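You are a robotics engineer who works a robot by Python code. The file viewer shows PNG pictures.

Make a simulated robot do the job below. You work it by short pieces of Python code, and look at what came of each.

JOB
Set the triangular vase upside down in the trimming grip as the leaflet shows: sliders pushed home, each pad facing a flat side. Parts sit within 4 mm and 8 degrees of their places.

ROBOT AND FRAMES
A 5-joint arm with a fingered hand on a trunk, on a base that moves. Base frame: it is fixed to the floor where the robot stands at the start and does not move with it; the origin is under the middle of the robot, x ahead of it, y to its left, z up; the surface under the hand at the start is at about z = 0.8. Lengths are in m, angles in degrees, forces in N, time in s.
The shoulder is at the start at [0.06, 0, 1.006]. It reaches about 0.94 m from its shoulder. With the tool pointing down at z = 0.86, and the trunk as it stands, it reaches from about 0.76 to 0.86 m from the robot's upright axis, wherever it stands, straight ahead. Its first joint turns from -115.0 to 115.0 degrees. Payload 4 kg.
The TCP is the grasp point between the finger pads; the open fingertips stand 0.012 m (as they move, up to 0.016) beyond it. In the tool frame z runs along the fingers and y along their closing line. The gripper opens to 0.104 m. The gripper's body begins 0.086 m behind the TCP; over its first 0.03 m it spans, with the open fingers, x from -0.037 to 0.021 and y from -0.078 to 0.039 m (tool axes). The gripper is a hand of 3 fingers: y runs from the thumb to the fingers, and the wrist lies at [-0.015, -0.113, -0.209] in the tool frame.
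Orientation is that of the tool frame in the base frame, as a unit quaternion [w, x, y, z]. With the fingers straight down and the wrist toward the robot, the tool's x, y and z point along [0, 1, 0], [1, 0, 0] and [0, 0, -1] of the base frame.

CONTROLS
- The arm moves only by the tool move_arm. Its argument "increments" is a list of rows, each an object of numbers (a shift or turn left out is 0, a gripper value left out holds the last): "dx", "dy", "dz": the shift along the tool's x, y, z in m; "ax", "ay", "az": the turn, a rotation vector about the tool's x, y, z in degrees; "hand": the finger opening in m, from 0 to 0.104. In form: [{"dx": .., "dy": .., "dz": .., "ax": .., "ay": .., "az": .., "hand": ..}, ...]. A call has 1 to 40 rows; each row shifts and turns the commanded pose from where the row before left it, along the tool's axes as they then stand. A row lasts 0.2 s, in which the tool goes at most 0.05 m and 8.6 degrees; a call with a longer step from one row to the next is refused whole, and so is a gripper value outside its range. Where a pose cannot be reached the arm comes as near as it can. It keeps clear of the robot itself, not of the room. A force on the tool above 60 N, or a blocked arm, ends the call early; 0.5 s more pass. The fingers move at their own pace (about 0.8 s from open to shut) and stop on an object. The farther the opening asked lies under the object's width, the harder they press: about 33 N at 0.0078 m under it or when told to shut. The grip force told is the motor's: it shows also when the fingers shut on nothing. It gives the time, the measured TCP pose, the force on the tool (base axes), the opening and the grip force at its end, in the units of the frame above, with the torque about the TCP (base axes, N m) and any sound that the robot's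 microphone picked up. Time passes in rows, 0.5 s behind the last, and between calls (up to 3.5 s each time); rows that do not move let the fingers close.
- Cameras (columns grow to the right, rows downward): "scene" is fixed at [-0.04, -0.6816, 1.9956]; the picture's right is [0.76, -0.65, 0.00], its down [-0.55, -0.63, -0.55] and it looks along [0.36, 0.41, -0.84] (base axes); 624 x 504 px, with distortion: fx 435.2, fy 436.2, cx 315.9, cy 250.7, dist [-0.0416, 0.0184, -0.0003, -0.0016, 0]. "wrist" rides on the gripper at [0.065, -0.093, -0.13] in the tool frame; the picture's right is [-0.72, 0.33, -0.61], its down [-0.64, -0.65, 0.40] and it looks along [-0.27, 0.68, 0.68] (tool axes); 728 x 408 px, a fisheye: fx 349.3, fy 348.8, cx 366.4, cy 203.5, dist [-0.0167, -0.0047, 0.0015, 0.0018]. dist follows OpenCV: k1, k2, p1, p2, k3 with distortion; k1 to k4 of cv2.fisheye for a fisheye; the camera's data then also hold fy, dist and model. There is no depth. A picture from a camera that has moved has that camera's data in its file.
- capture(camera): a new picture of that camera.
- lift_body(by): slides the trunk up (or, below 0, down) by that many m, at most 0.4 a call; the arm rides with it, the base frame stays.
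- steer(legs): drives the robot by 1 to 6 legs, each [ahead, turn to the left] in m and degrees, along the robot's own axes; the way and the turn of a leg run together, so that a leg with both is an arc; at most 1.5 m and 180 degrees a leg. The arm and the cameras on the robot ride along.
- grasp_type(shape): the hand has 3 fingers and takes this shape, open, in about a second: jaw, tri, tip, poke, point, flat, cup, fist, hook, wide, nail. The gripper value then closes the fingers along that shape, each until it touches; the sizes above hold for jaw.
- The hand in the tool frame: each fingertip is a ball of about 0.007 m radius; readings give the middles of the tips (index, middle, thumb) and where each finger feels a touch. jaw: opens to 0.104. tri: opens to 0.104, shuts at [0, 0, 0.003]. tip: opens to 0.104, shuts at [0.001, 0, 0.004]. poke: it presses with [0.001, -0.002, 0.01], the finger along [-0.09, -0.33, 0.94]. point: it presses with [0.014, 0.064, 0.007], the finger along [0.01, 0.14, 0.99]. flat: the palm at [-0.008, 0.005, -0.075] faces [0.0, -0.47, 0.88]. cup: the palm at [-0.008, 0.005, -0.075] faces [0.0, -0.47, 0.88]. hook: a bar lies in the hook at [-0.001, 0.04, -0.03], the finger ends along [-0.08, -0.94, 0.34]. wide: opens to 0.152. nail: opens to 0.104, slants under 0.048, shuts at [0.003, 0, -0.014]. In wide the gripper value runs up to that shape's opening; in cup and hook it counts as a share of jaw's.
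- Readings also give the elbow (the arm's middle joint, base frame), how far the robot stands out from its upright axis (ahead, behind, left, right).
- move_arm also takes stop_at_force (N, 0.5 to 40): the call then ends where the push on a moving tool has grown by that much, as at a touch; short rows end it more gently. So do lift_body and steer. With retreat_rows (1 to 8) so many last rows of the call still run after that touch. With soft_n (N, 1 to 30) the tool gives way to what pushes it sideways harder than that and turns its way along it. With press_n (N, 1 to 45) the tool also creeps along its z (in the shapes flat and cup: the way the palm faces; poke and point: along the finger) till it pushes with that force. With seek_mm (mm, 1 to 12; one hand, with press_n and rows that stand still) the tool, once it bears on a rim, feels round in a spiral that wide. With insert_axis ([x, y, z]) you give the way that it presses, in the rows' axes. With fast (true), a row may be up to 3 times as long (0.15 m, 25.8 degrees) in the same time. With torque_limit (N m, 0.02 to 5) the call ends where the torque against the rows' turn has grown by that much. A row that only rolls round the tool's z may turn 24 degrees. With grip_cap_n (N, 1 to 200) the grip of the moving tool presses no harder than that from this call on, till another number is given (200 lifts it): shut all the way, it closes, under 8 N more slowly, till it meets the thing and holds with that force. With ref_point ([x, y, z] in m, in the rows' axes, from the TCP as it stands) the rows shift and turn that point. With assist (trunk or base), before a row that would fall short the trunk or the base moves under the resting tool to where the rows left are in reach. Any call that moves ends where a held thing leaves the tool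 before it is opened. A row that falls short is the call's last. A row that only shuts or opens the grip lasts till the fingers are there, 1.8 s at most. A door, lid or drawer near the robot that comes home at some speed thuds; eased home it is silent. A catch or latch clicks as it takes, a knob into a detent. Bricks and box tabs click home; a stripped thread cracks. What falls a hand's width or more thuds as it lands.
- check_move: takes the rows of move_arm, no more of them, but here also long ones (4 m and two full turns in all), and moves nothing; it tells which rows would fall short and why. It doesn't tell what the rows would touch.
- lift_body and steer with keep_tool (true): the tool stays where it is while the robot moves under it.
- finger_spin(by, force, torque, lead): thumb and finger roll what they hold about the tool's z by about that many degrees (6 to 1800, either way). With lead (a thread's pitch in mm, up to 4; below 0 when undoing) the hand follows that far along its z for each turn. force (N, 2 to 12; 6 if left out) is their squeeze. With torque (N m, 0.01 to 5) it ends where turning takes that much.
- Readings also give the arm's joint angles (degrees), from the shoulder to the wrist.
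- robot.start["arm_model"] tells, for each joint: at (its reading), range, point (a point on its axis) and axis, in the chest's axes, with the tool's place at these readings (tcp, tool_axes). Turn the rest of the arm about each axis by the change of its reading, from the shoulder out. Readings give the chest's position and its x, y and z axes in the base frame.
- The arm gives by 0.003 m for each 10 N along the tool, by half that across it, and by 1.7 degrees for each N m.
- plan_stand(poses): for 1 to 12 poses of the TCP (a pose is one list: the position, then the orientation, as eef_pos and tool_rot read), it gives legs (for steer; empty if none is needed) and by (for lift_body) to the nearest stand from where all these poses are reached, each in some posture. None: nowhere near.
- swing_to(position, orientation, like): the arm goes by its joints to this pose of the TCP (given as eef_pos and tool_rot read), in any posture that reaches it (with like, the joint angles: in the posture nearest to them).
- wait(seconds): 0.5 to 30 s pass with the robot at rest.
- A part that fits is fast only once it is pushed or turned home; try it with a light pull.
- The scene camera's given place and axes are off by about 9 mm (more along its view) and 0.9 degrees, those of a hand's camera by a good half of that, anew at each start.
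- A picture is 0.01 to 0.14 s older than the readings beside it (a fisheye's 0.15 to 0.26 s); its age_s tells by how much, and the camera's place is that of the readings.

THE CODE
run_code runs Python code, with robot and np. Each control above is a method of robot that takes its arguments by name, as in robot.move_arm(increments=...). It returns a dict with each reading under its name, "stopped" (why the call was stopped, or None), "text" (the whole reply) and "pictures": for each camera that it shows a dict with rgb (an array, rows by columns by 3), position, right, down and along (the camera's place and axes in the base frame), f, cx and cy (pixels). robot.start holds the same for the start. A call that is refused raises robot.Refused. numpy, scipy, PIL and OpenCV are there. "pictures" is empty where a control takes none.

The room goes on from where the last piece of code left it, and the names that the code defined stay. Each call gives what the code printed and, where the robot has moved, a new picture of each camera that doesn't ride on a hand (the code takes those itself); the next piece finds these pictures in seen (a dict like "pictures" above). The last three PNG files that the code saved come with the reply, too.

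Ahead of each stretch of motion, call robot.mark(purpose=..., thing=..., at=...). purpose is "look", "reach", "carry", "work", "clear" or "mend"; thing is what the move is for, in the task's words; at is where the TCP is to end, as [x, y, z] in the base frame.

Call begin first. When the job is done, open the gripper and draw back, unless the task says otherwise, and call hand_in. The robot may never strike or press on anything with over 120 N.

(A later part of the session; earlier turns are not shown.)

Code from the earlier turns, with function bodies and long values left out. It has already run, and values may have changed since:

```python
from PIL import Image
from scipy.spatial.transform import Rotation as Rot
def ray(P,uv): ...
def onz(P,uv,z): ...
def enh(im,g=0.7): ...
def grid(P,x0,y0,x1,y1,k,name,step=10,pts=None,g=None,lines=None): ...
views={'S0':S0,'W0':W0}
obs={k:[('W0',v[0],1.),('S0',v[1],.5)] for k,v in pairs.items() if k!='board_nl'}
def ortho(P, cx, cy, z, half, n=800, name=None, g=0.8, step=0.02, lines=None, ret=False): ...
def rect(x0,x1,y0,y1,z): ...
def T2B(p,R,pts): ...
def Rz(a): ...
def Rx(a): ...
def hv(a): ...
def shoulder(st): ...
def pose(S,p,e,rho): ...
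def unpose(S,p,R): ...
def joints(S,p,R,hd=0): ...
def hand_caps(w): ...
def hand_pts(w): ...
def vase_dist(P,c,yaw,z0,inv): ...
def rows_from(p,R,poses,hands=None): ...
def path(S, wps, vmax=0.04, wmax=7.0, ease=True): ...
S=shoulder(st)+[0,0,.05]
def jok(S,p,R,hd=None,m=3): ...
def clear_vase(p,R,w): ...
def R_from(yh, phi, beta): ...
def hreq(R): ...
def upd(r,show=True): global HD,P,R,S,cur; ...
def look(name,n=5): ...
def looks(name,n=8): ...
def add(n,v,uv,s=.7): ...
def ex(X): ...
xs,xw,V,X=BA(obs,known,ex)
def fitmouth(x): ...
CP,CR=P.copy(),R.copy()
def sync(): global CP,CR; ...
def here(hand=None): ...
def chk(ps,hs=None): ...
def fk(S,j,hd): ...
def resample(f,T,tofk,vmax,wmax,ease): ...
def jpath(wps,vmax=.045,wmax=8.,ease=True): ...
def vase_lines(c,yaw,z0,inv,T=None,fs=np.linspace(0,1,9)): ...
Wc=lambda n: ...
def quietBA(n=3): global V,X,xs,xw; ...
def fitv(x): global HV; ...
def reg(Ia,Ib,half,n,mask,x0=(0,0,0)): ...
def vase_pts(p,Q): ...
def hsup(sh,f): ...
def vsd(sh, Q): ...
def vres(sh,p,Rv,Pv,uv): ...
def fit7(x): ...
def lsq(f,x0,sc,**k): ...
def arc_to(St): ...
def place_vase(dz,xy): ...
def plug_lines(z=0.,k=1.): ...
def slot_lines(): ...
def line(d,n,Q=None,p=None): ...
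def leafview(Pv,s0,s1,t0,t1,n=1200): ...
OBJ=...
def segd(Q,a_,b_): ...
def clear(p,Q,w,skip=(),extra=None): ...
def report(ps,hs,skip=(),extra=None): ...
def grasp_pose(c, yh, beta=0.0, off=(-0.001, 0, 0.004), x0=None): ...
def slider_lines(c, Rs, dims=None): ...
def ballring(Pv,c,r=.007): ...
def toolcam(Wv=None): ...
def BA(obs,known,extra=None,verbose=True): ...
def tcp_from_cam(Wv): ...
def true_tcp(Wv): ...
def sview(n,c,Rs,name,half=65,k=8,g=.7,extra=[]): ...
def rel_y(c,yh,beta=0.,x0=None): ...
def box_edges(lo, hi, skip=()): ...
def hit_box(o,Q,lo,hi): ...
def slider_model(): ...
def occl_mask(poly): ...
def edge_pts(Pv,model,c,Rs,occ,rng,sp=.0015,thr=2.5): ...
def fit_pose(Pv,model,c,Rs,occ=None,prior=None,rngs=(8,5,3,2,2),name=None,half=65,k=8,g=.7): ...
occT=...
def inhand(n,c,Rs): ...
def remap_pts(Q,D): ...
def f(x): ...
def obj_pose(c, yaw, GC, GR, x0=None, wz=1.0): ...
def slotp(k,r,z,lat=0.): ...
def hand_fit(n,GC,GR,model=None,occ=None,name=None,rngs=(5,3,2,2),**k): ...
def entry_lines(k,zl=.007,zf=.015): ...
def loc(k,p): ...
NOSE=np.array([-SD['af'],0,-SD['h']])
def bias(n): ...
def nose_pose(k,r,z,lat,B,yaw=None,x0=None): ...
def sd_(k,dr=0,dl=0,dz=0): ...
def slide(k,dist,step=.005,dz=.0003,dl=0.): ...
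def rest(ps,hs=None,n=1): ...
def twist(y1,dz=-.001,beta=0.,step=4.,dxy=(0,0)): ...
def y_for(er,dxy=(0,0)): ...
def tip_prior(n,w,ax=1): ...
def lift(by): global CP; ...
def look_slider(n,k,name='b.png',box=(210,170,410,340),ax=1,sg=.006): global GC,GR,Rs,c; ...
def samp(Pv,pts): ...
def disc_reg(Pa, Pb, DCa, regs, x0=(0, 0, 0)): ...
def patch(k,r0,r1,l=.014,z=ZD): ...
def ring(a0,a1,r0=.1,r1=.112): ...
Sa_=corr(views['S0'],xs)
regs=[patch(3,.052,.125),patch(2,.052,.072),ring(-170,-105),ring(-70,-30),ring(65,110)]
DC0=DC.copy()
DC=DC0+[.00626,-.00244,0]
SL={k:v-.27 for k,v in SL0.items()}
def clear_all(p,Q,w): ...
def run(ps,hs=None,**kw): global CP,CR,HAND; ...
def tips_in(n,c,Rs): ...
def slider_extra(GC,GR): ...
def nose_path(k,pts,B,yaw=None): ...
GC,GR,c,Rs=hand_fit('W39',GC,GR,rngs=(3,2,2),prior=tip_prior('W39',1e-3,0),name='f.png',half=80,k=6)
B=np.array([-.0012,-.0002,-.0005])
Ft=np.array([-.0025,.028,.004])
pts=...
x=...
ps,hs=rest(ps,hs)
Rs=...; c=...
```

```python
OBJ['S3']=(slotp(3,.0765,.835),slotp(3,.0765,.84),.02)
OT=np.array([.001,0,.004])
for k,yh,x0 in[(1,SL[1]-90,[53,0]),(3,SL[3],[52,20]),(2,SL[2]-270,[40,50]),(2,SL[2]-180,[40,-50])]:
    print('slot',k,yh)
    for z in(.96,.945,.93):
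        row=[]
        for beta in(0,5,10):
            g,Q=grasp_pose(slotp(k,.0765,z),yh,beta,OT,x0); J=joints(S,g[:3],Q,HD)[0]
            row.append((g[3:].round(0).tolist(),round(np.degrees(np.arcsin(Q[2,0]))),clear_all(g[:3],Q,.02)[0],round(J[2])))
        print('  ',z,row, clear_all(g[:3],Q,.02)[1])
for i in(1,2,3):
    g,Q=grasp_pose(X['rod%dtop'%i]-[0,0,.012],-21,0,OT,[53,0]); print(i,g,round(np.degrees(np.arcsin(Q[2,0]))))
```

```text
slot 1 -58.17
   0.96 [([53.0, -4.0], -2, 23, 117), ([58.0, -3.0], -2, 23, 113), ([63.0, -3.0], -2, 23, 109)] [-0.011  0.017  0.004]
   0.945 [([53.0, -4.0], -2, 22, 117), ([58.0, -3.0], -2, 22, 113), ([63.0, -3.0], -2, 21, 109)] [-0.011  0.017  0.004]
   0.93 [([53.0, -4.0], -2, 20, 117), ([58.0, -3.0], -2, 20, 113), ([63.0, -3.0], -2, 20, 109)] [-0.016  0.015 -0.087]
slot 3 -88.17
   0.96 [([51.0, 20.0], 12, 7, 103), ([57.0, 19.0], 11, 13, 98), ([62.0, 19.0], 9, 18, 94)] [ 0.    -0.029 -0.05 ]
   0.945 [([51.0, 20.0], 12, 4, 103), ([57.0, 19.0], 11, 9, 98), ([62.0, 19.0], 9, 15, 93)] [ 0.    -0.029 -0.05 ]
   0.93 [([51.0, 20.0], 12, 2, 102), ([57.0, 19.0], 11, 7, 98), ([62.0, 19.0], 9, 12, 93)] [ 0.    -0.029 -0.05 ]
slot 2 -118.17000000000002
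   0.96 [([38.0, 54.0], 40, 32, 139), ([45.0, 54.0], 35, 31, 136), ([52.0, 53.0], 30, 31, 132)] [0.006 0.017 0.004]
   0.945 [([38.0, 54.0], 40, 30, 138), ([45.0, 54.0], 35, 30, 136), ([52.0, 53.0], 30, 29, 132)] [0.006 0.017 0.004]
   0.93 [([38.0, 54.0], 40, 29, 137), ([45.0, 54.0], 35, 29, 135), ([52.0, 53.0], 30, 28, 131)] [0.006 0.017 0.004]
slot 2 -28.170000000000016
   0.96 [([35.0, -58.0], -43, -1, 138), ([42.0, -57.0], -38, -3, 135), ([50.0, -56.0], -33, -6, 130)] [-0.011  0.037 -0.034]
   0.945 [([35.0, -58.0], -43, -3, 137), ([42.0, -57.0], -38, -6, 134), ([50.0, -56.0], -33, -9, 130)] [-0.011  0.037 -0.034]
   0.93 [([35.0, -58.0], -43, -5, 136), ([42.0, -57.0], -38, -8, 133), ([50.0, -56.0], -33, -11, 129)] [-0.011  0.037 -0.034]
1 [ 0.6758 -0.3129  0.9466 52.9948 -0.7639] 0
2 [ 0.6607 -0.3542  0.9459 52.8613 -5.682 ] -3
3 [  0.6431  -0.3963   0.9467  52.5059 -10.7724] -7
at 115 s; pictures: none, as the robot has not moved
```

```python
BETA=6.
gR,QR=grasp_pose(X['rod1top']-[0,0,.012],-21,BETA,OT,[58,0]); print(gR)
h,e,rho,_=unpose(S,CP,CR)
pre=gR[:3]+[-.012,.004,.045]
wps=[np.r_[CP,e,rho,.032],np.r_[CP+sd_(3,.008,0,.008),e,rho,.034],np.r_[CP+sd_(3,.016,.01,.06),e-2,rho,.04],np.r_[.41,-.675,.99,74,14,.05],np.r_[.50,-.53,1.02,66,8,.06],np.r_[.61,-.365,1.015,60,2,.06],np.r_[pre,gR[3:],.06]]
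ps,hs=path(S,wps,.045,8); ps,hs=rest(ps,hs)
if report(ps,hs) and min(clear(q,Q,w,('S3','floor'))[1] for (q,Q),w in zip(ps,hs))>8:
    robot.mark(purpose='reach',thing='first rod',at=[float(v) for v in gR[:3]])
    r=run(ps,hs)
    upd(robot.grasp_type(shape='tip')); print(cur['fingertips'])
    look('W41'); Pv=Wc('W41')
    Image.fromarray(enh(Pv['rgb'],.8)).resize((1456,816),Image.BICUBIC).save('w.png')
    S41=looks('S41'); ortho(S41,DC[0],DC[1],.8527,.14,800,'o1.png',lines=[T2B(slotp(k,.0765,.8527),Rz(SL[k]),rect(-.0178,.0178,-.0139,.0139,0)) for k in(1,2,3)])
    print(disc_reg(Sa_,S41,DC0,[q for i,q in enumerate(regs) if i in(2,3,4)]+[ring(160,200)],(6,-2,0)))
```

```text
[ 0.6762 -0.313   0.9465 58.9952 -0.76  ]
17 [('S3', 9), ('vase', 28), ('vase', 25), ('vase', 23), ('vase', 40), ('vase', 65), ('vase', 95), ('leaf', 94), ('leaf', 86), ('leaf', 76), ('leaf', 67), ('rod3', 58), ('rod3', 40), ('rod2', 33), ('rod1', 26), ('rod1', 23), ('rod1', 23)]
J min [-26.  29.  64.  11.  -1.] max [ 25.  66. 108.  44.  17.]
every row is in reach
t 118.9 stop None P [ 0.663  -0.3065  0.9943] herho [-21.6  59.   -0.7   0.1] S [ 0.1177 -0.1069  1.1949] base [0.0777, -0.0647, -47.6]
  F [-0.3, 0.2, -1.4] T [-0.01, 0.03, -0.02] gap 0.0583 grip 0.1 J [-26.0, 34.8, 0.0, 103.0, 0.0, 11.2, -0.6]
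  | joints allow a turn about the tool's z of: [0.0, 0.0]
  off aim mm [-1.2  2.5  2.8] deg [0.11 0.01 0.08]
t 119.8 stop None P [ 0.663  -0.3063  0.9943] herho [-21.5  58.9  -0.6  -0.1] S [ 0.1178 -0.1069  1.1949] base [0.0778, -0.0647, -47.6]
  F [-0.3, 0.2, -0.2] T [0.04, 0.02, 0.03] gap 0.0953 grip 0.1 J [-26.0, 34.8, 0.0, 103.1, 0.0, 11.1, -0.5]
[[0.0004, 0.0559, 0.0036], [-0.0085, -0.0038, -0.042], [-0.0004, -0.059, 0.0023]]
(array([ 5.8988, -2.3179,  1.7176]), np.float64(0.7399604416031003))
at 123 s; pictures: scene, w.png, o1.png
```

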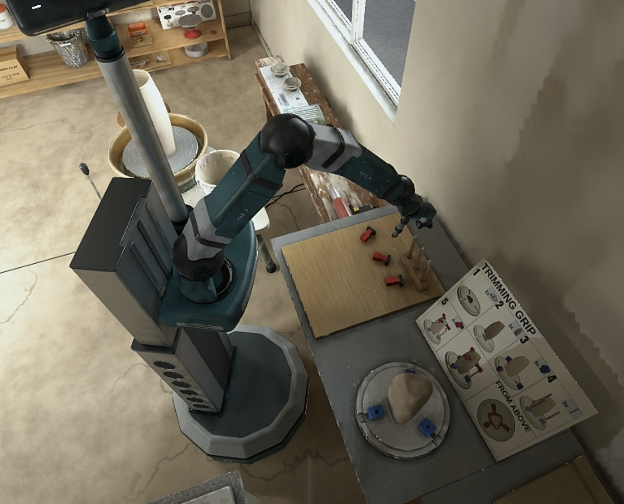

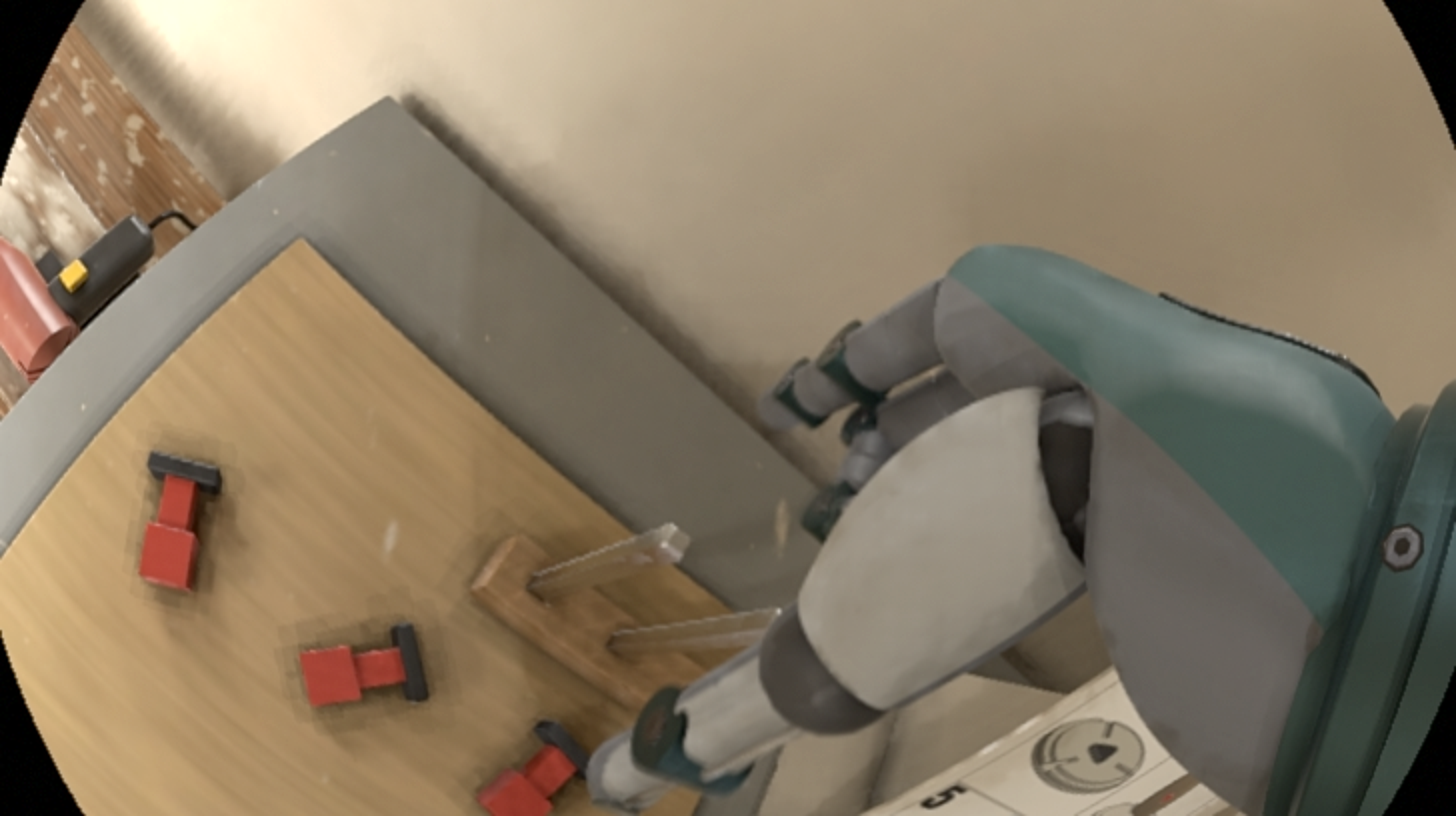

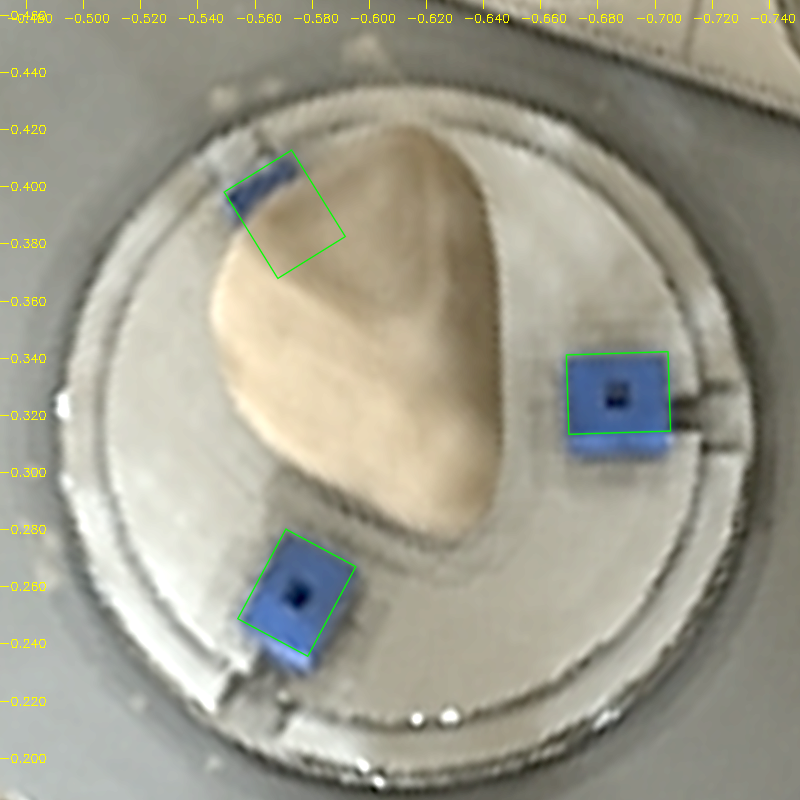

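```python
look('W41',10); Pv=Wc('W41')
grid(Pv,230,240,400,340,8,'a.png',g=.8,pts=[X['rod1top'],X['rod1bot'],X['rod2top'],X['rod2bot']])
grid(Pv,310,250,360,295,20,'b.png',g=.8)
grid(Pv,50,210,310,408,5,'c.png',g=.8)
```

```text
at 125 s; pictures: a.png, b.png, c.png
```

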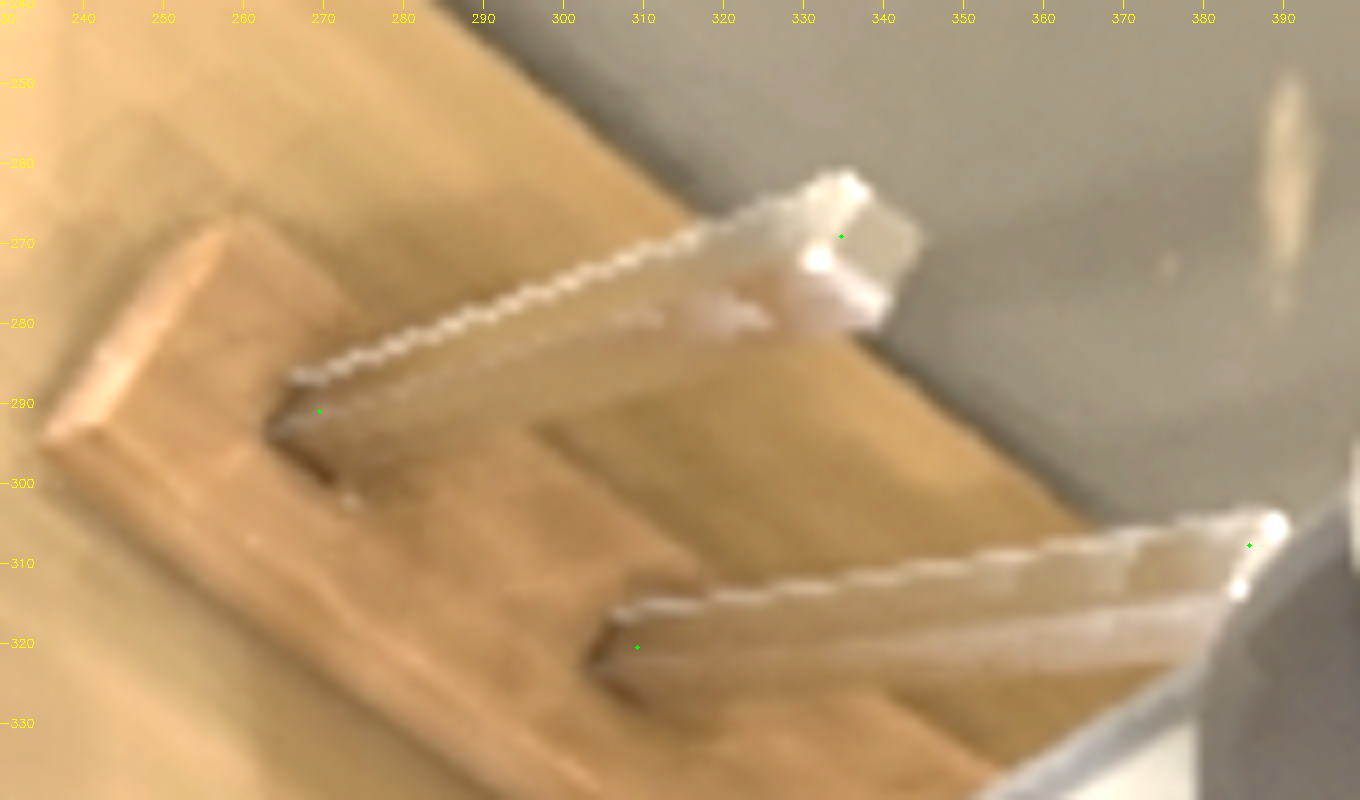

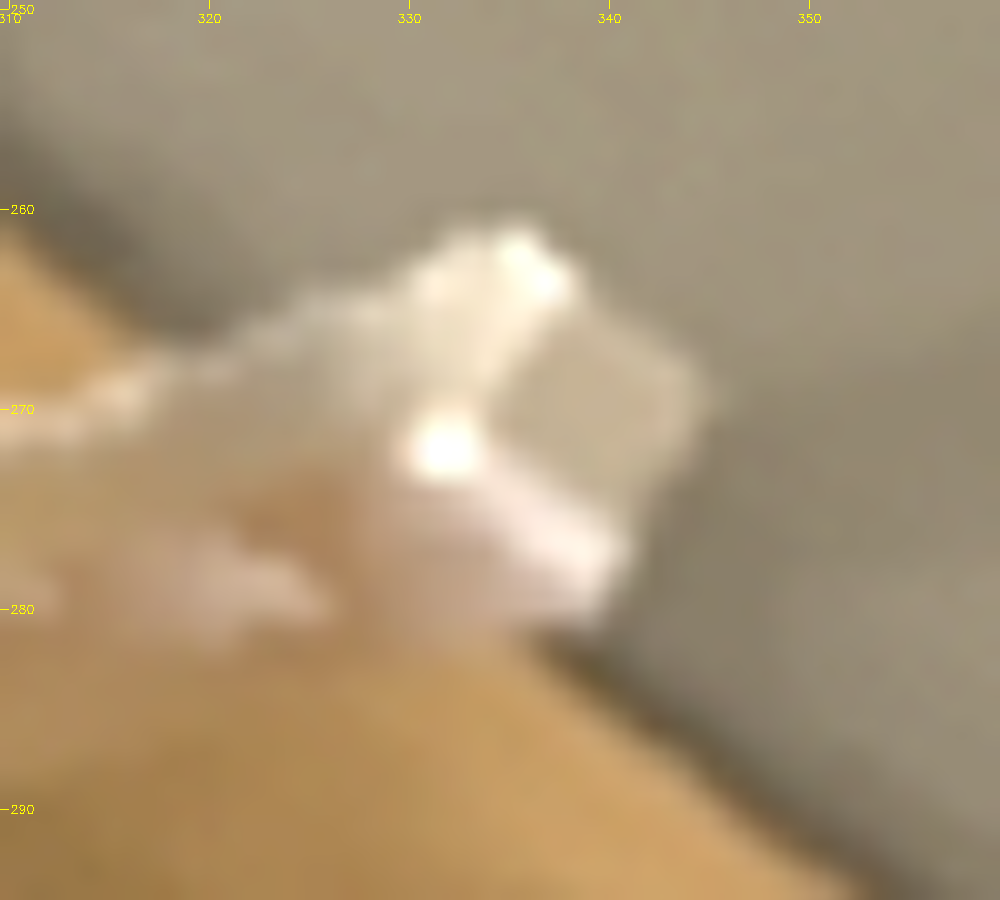

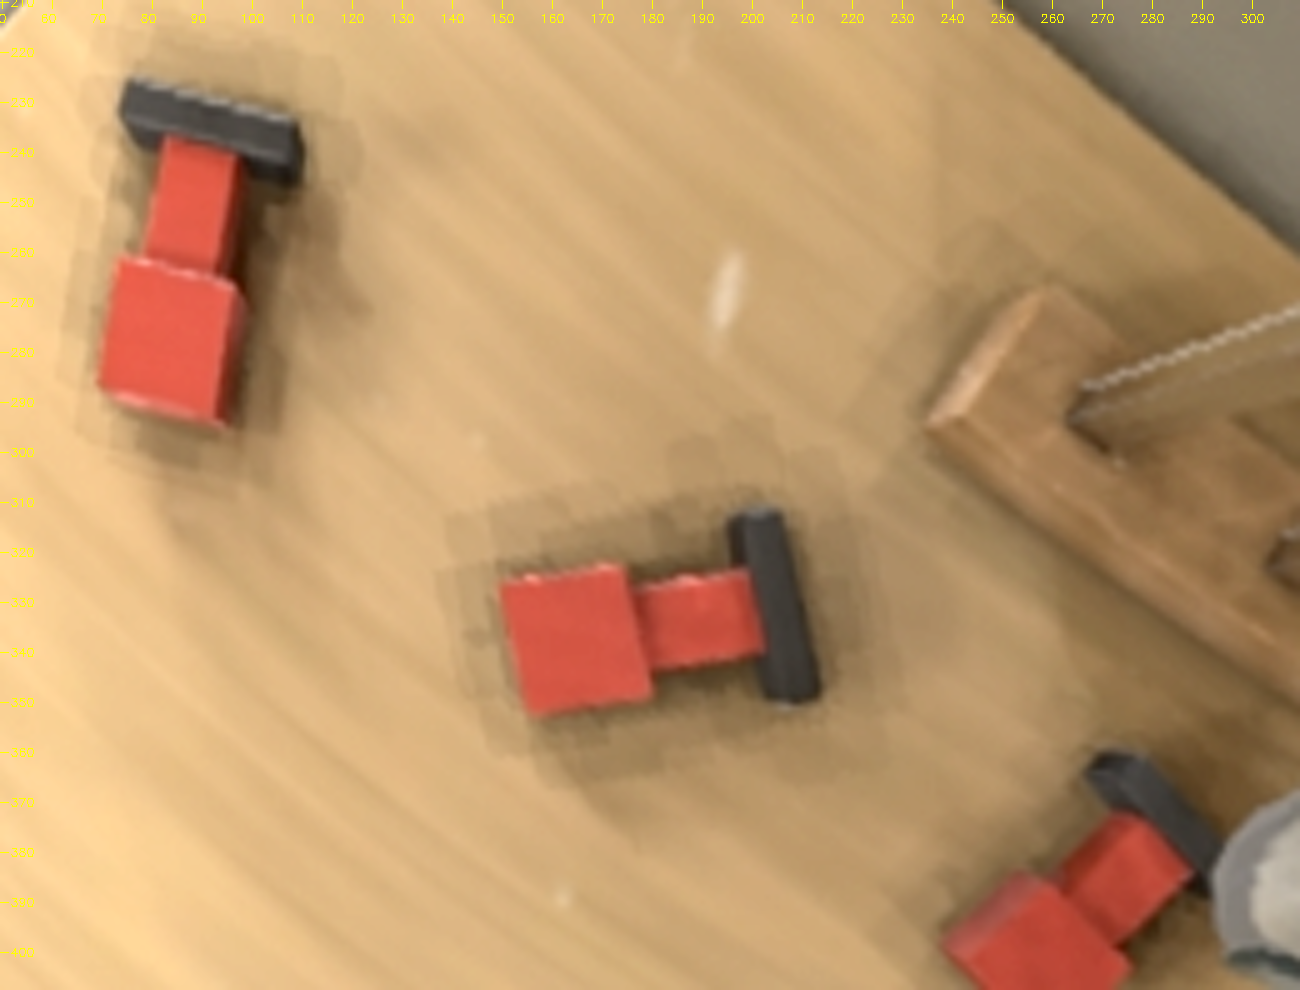

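```python
top=[(334.2,270.6),(338.2,264.8),(345,268.6),(340.8,276)]
q=np.array([onz(Pv,u,.9546) for u in top]).reshape(4,3); print(q,q.mean(0),[ (round(np.linalg.norm(q[i]-q[i-1])*1e3,1),round(np.degrees(np.arctan2(*(q[i]-q[i-1])[[1,0]])),1)) for i in range(4)])
for u in [(264.5,293.5),(268,286.5),(272.5,299.5),(305,322.5)]: print(u,onz(Pv,u,.8414))
for a_,b_ in[((243,293),(259,267.5)),((243,293),(300,334))]:
    d=(onz(Pv,b_,.8414)-onz(Pv,a_,.8414)).ravel(); print('rack edge',np.degrees(np.arctan2(d[1],d[0])),np.linalg.norm(d))
def rod_lines(top,Rr,L=.113,w=.004,ch=.0015,bot=False):
    Ls=[rect(-w+ch,w-ch,-w+ch,w-ch,0),rect(-w,w,-w,w,-ch)]+[np.array([[x,y,-ch],[x,y,-L+(ch if bot else 0)]]) for x in(-w,w) for y in(-w,w)]+[rect(-w,w,-w,w,-L+(ch if bot else 0))]
    if bot: Ls.append(rect(-w+ch,w-ch,-w+ch,w-ch,-L))
    return [T2B(top,Rr,l) for l in Ls]
grid(Pv,230,240,400,340,8,'a.png',g=.8,lines=rod_lines(q.mean(0),Rz(-21)))
```

```text
[[ 0.6751 -0.3118  0.9546]
 [ 0.6795 -0.3139  0.9546]
 [ 0.6784 -0.319   0.9546]
 [ 0.6731 -0.3168  0.9546]] [ 0.6765 -0.3154  0.9546] [(np.float64(5.4), np.float64(67.7)), (np.float64(4.8), np.float64(-26.4)), (np.float64(5.2), np.float64(-101.2)), (np.float64(5.8), np.float64(157.6))]
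(264.5, 293.5) [[ 0.6734 -0.3084  0.8414]]
(268, 286.5) [[ 0.6804 -0.3103  0.8414]]
(272.5, 299.5) [[ 0.6702 -0.3167  0.8414]]
(305, 322.5) [[ 0.6571 -0.3513  0.8414]]
rack edge -19.502286074947797 0.027785849475827847
rack edge -111.22851381780931 0.0630890443404503
at 125 s; pictures: a.png
```

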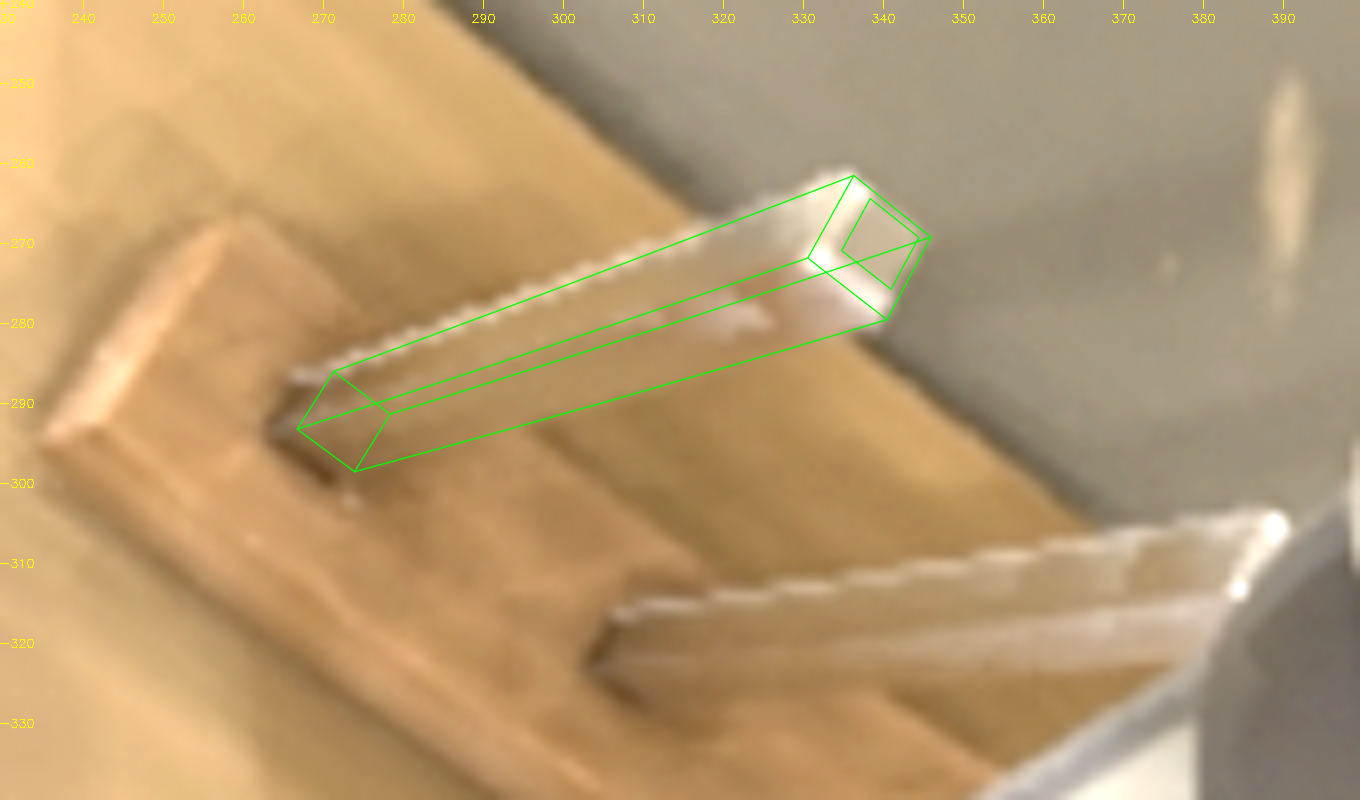

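```python
rt=np.array([.6754,-.3137,.9575]); B=bias('W41'); print(B)
OT=np.array([0,-.001,.003])
gR,QR=grasp_pose(rt+[0,0,-.014]+B,-21,BETA,OT,[58,0])
h,e,rho,_=unpose(S,CP,CR)
wps=[np.r_[CP,e,rho,.07],np.r_[gR[:3]+[-.002,.001,.022],gR[3:],.036],np.r_[gR,.026]]
ps,hs=path(S,wps,.016,5); ps,hs=rest(ps,hs,2)
r=run(ps,hs); print(cur['fingertips'])
look('W42',10); Pv=Wc('W42'); p_,Q_=tcp_from_cam(views['W42'])
grid(Pv,250,210,420,340,8,'a.png',g=.8,lines=rod_lines(rt,Rz(-21)),pts=p_+views['W42']['tips']@Q_.T)
grid(Pv,330,220,410,320,12,'b.png',g=.8)
```

```text
[ 0.0006 -0.0026 -0.0032]
t 129.1 stop None P [ 0.6784 -0.3147  0.9441] herho [-21.7  59.2  -0.9  -0. ] S [ 0.1178 -0.1069  1.1949] base [0.0778, -0.0647, -47.6]
  F [-0.4, 0.4, 0.5] T [-0.01, -0.03, 0.02] gap 0.0235 grip 0.1 J [-25.9, 42.6, 0.0, 99.2, 0.0, 7.2, -0.7]
  | mean force: [-0.09, -0.13, 0.04]
  | joints allow a turn about the tool's z of: [0.0, 0.0]
  off aim mm [1.2 2.  1. ] deg [ 0.17  0.12 -0.  ]
[[0.0003, 0.0185, 0.0044], [-0.0099, -0.0037, -0.0488], [0.0003, -0.0213, 0.0032]]
at 129 s; pictures: scene, a.png, b.png
```

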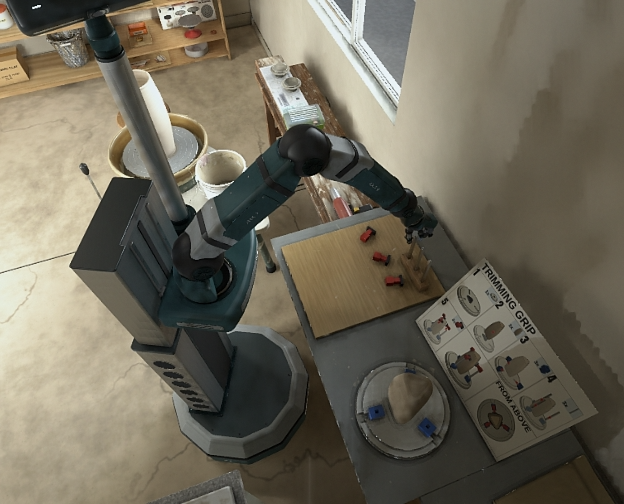

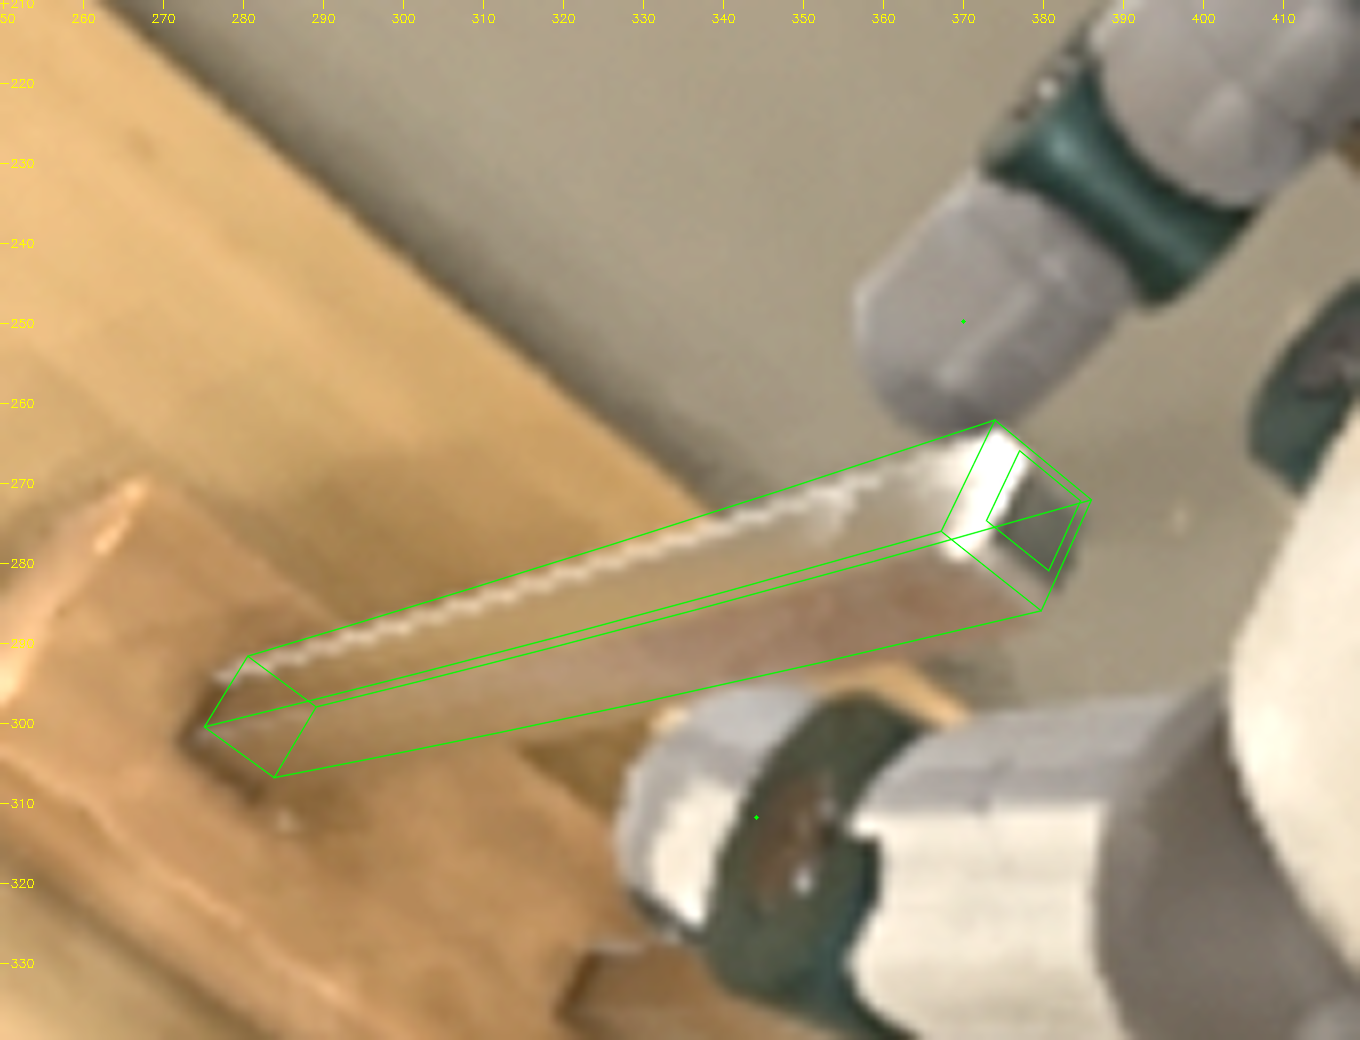

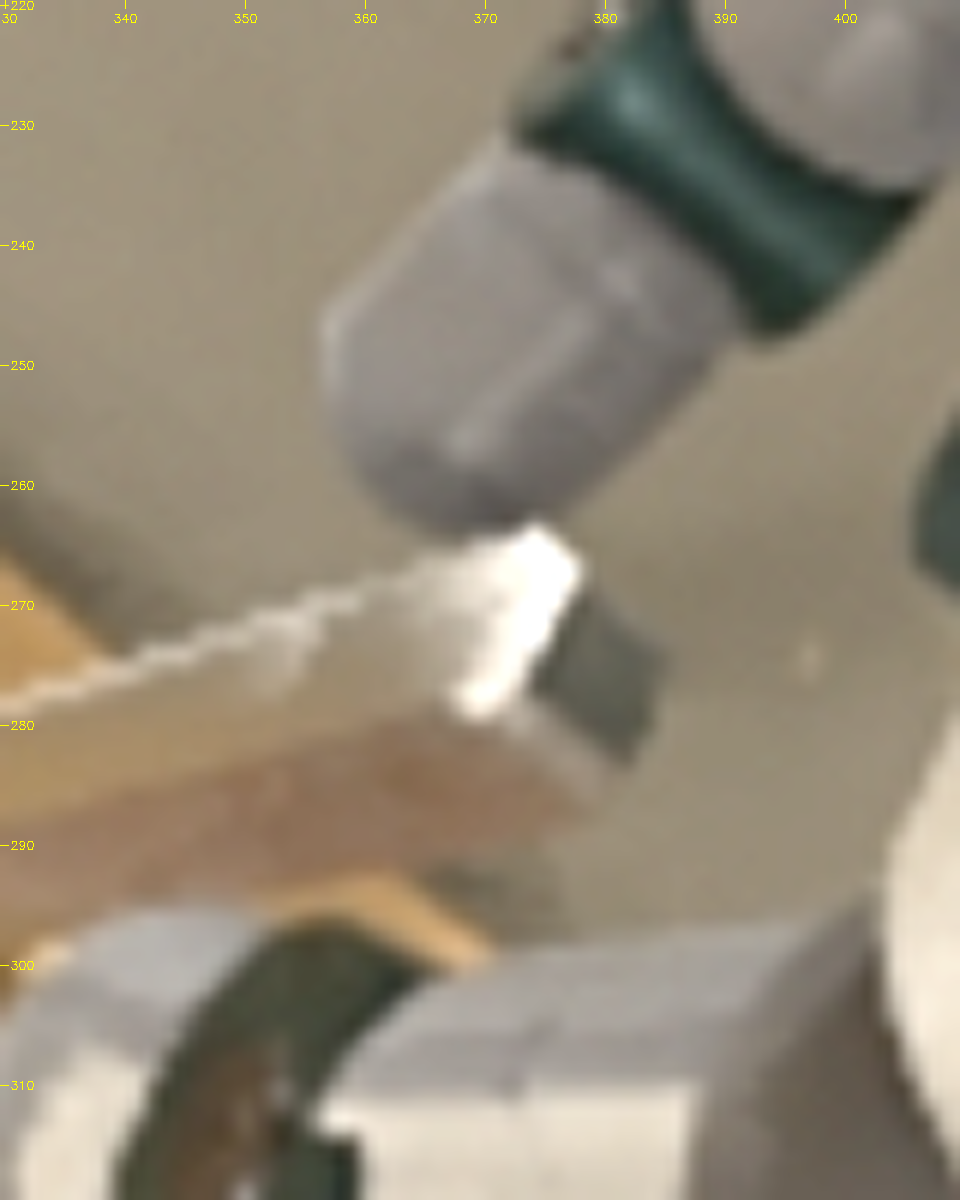

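```python
try: print([o for o in obs if 'rod' in str(o[1]) or 'rod' in str(o[0])])
except Exception as ex: print(ex)
for z in(.952,.9546,.957,.959):
    a_=onz(Wc('W41'),(339.5,270.3),z).ravel(); b_=onz(Wc('W42'),(379.2,275.5),z).ravel(); print(z,a_,b_,'in tool',(Q_.T@(b_-p_)*1e3).round(1))
f_=onz(Pv,(272.7,302),.8414).ravel(); print('foot centre',f_+Rz(-21)@[.004,-.004,0])
print(p_)
```

```text
[]
0.952 [ 0.6772 -0.3168  0.952 ] [ 0.6765 -0.3181  0.952 ] in tool [-3.5 -0.3 -7.7]
0.9546 [ 0.6763 -0.3153  0.9546] [ 0.6755 -0.3162  0.9546] in tool [ -2.1  -2.2 -10.2]
0.957 [ 0.6755 -0.314   0.957 ] [ 0.6746 -0.3144  0.957 ] in tool [ -0.8  -3.9 -12.4]
0.959 [ 0.6748 -0.3128  0.959 ] [ 0.6739 -0.3129  0.959 ] in tool [  0.3  -5.3 -14.3]
foot centre [ 0.6743 -0.3133  0.8414]
[ 0.6773 -0.3147  0.9443]
at 129 s; pictures: none, as the robot has not moved
```

```python
ps=line(CR@np.array([-.0008,-.001,0]),1); ps=ps*3
r=run(ps,[.018,.012,0.],grip_cap_n=5); print(cur['fingertips'])
look('W43',10); Pv=Wc('W43'); p_,Q_=tcp_from_cam(views['W43'])
grid(Pv,250,210,420,340,8,'a.png',g=.8,pts=p_+views['W43']['tips']@Q_.T)
```

```text
t 131.0 stop None P [ 0.6772 -0.3147  0.9439] herho [-21.8  59.2  -1.    0. ] S [ 0.1178 -0.1069  1.1949] base [0.0778, -0.0647, -47.6]
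  F [-0.1, 0.3, -1.1] T [0.03, 0.0, -0.01] gap 0.0137 grip 4.3 J [-25.8, 42.5, 0.0, 99.2, 0.0, 7.2, -0.7]
  | mean force: [-0.1, -0.29, 0.05]
  | touch: [[0.0015, 0.0032, 0.0032], -, [-0.0005, -0.0035, 0.0009]]
  | joints allow a turn about the tool's z of: [0.0, 0.0]
  off aim mm [1.2 2.4 0.7] deg [0.17 0.12 0.08]
[[0.0004, 0.0102, 0.0026], [-0.0088, -0.0027, -0.0557], [-0.0002, -0.0099, 0.0019]]
at 131 s; pictures: scene, a.png
```

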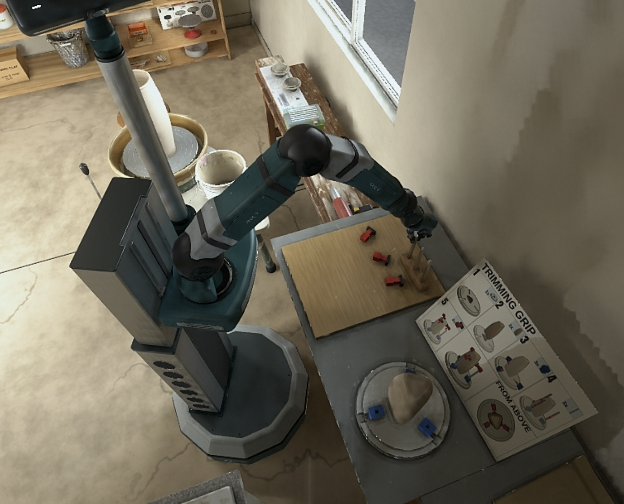

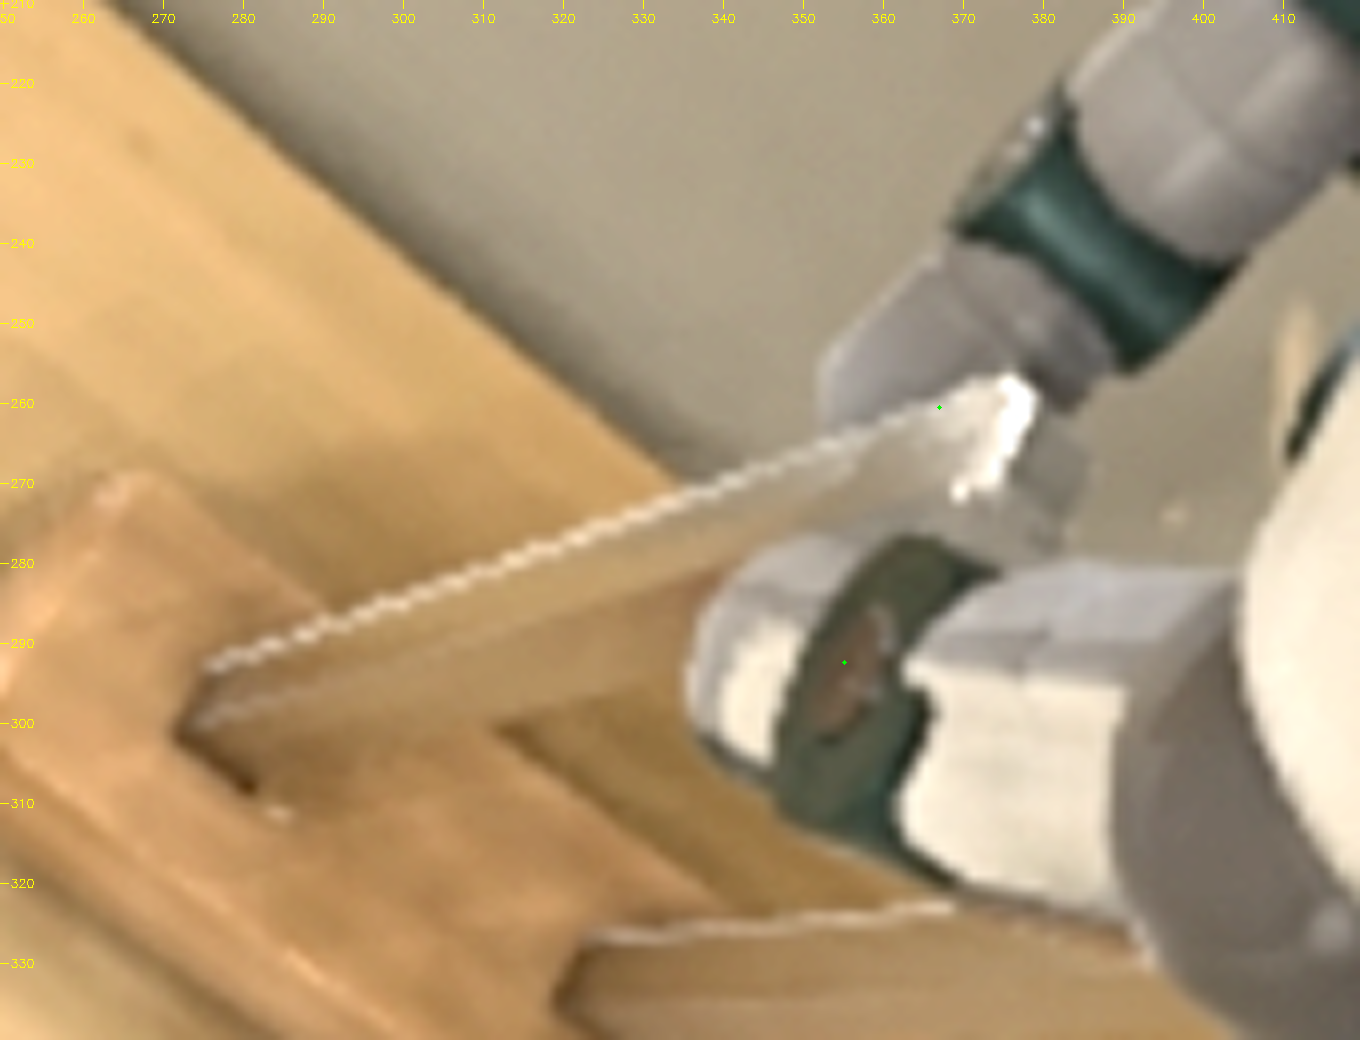

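```python
def tool_cam(n):
    # the corrected camera in the tool frame of that view
    Pv=dict(Wc(n)); p_,Q_=tcp_from_cam(views[n])
    Pv['position']=Q_.T@(np.array(Pv['position'])-p_)
    for k_ in('right','down','along'): Pv[k_]=Q_.T@np.array(Pv[k_])
    return Pv
Pt=tool_cam('W43'); d=ray(Pt,(381,268.5))[0]
for t in(.158,.161,.164,.167): print((Pt['position']+t*d)*1e3)
robot.mark(purpose='carry',thing='first rod',at=[float(v) for v in slotp(3,.0765,.96)])
ps=[line([-.0012,.0005,z],1)[0] for z in(.003,.009,.018,.03,.042,.05)]; ps,hs=rest(ps,None,2)
r=run(ps,None)
look('W44',10); Pv=Wc('W44')
grid(Pv,230,230,410,350,8,'a.png',g=.8)
grid(Pv,245,280,305,330,18,'b.png',g=.8)
```

```text
[  1.2471  -2.1733 -15.0564]
[  0.0025  -0.4659 -12.9267]
[ -1.2421   1.2415 -10.797 ]
[-2.4868  2.9489 -8.6673]
t 132.7 stop None P [ 0.6733 -0.3148  0.994 ] herho [-21.9  59.2  -1.1   0.1] S [ 0.118  -0.107   1.1948] base [0.0778, -0.0647, -47.6]
  F [0.7, 0.1, -0.2] T [0.02, 0.0, 0.0] gap 0.0136 grip 5.4 J [-25.7, 36.5, 0.0, 100.0, 0.0, 12.5, -0.8]
  | mean force: [-0.34, -0.06, -0.65]
  | touch: [[0.0006, 0.0035, 0.0033], -, [-0.0009, -0.0041, 0.0009]]
  | joints allow a turn about the tool's z of: [0.0, 0.0]
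  off aim mm [-1.5  1.8  0.8] deg [0.17 0.12 0.07]
at 133 s; pictures: scene, a.png, b.png
```

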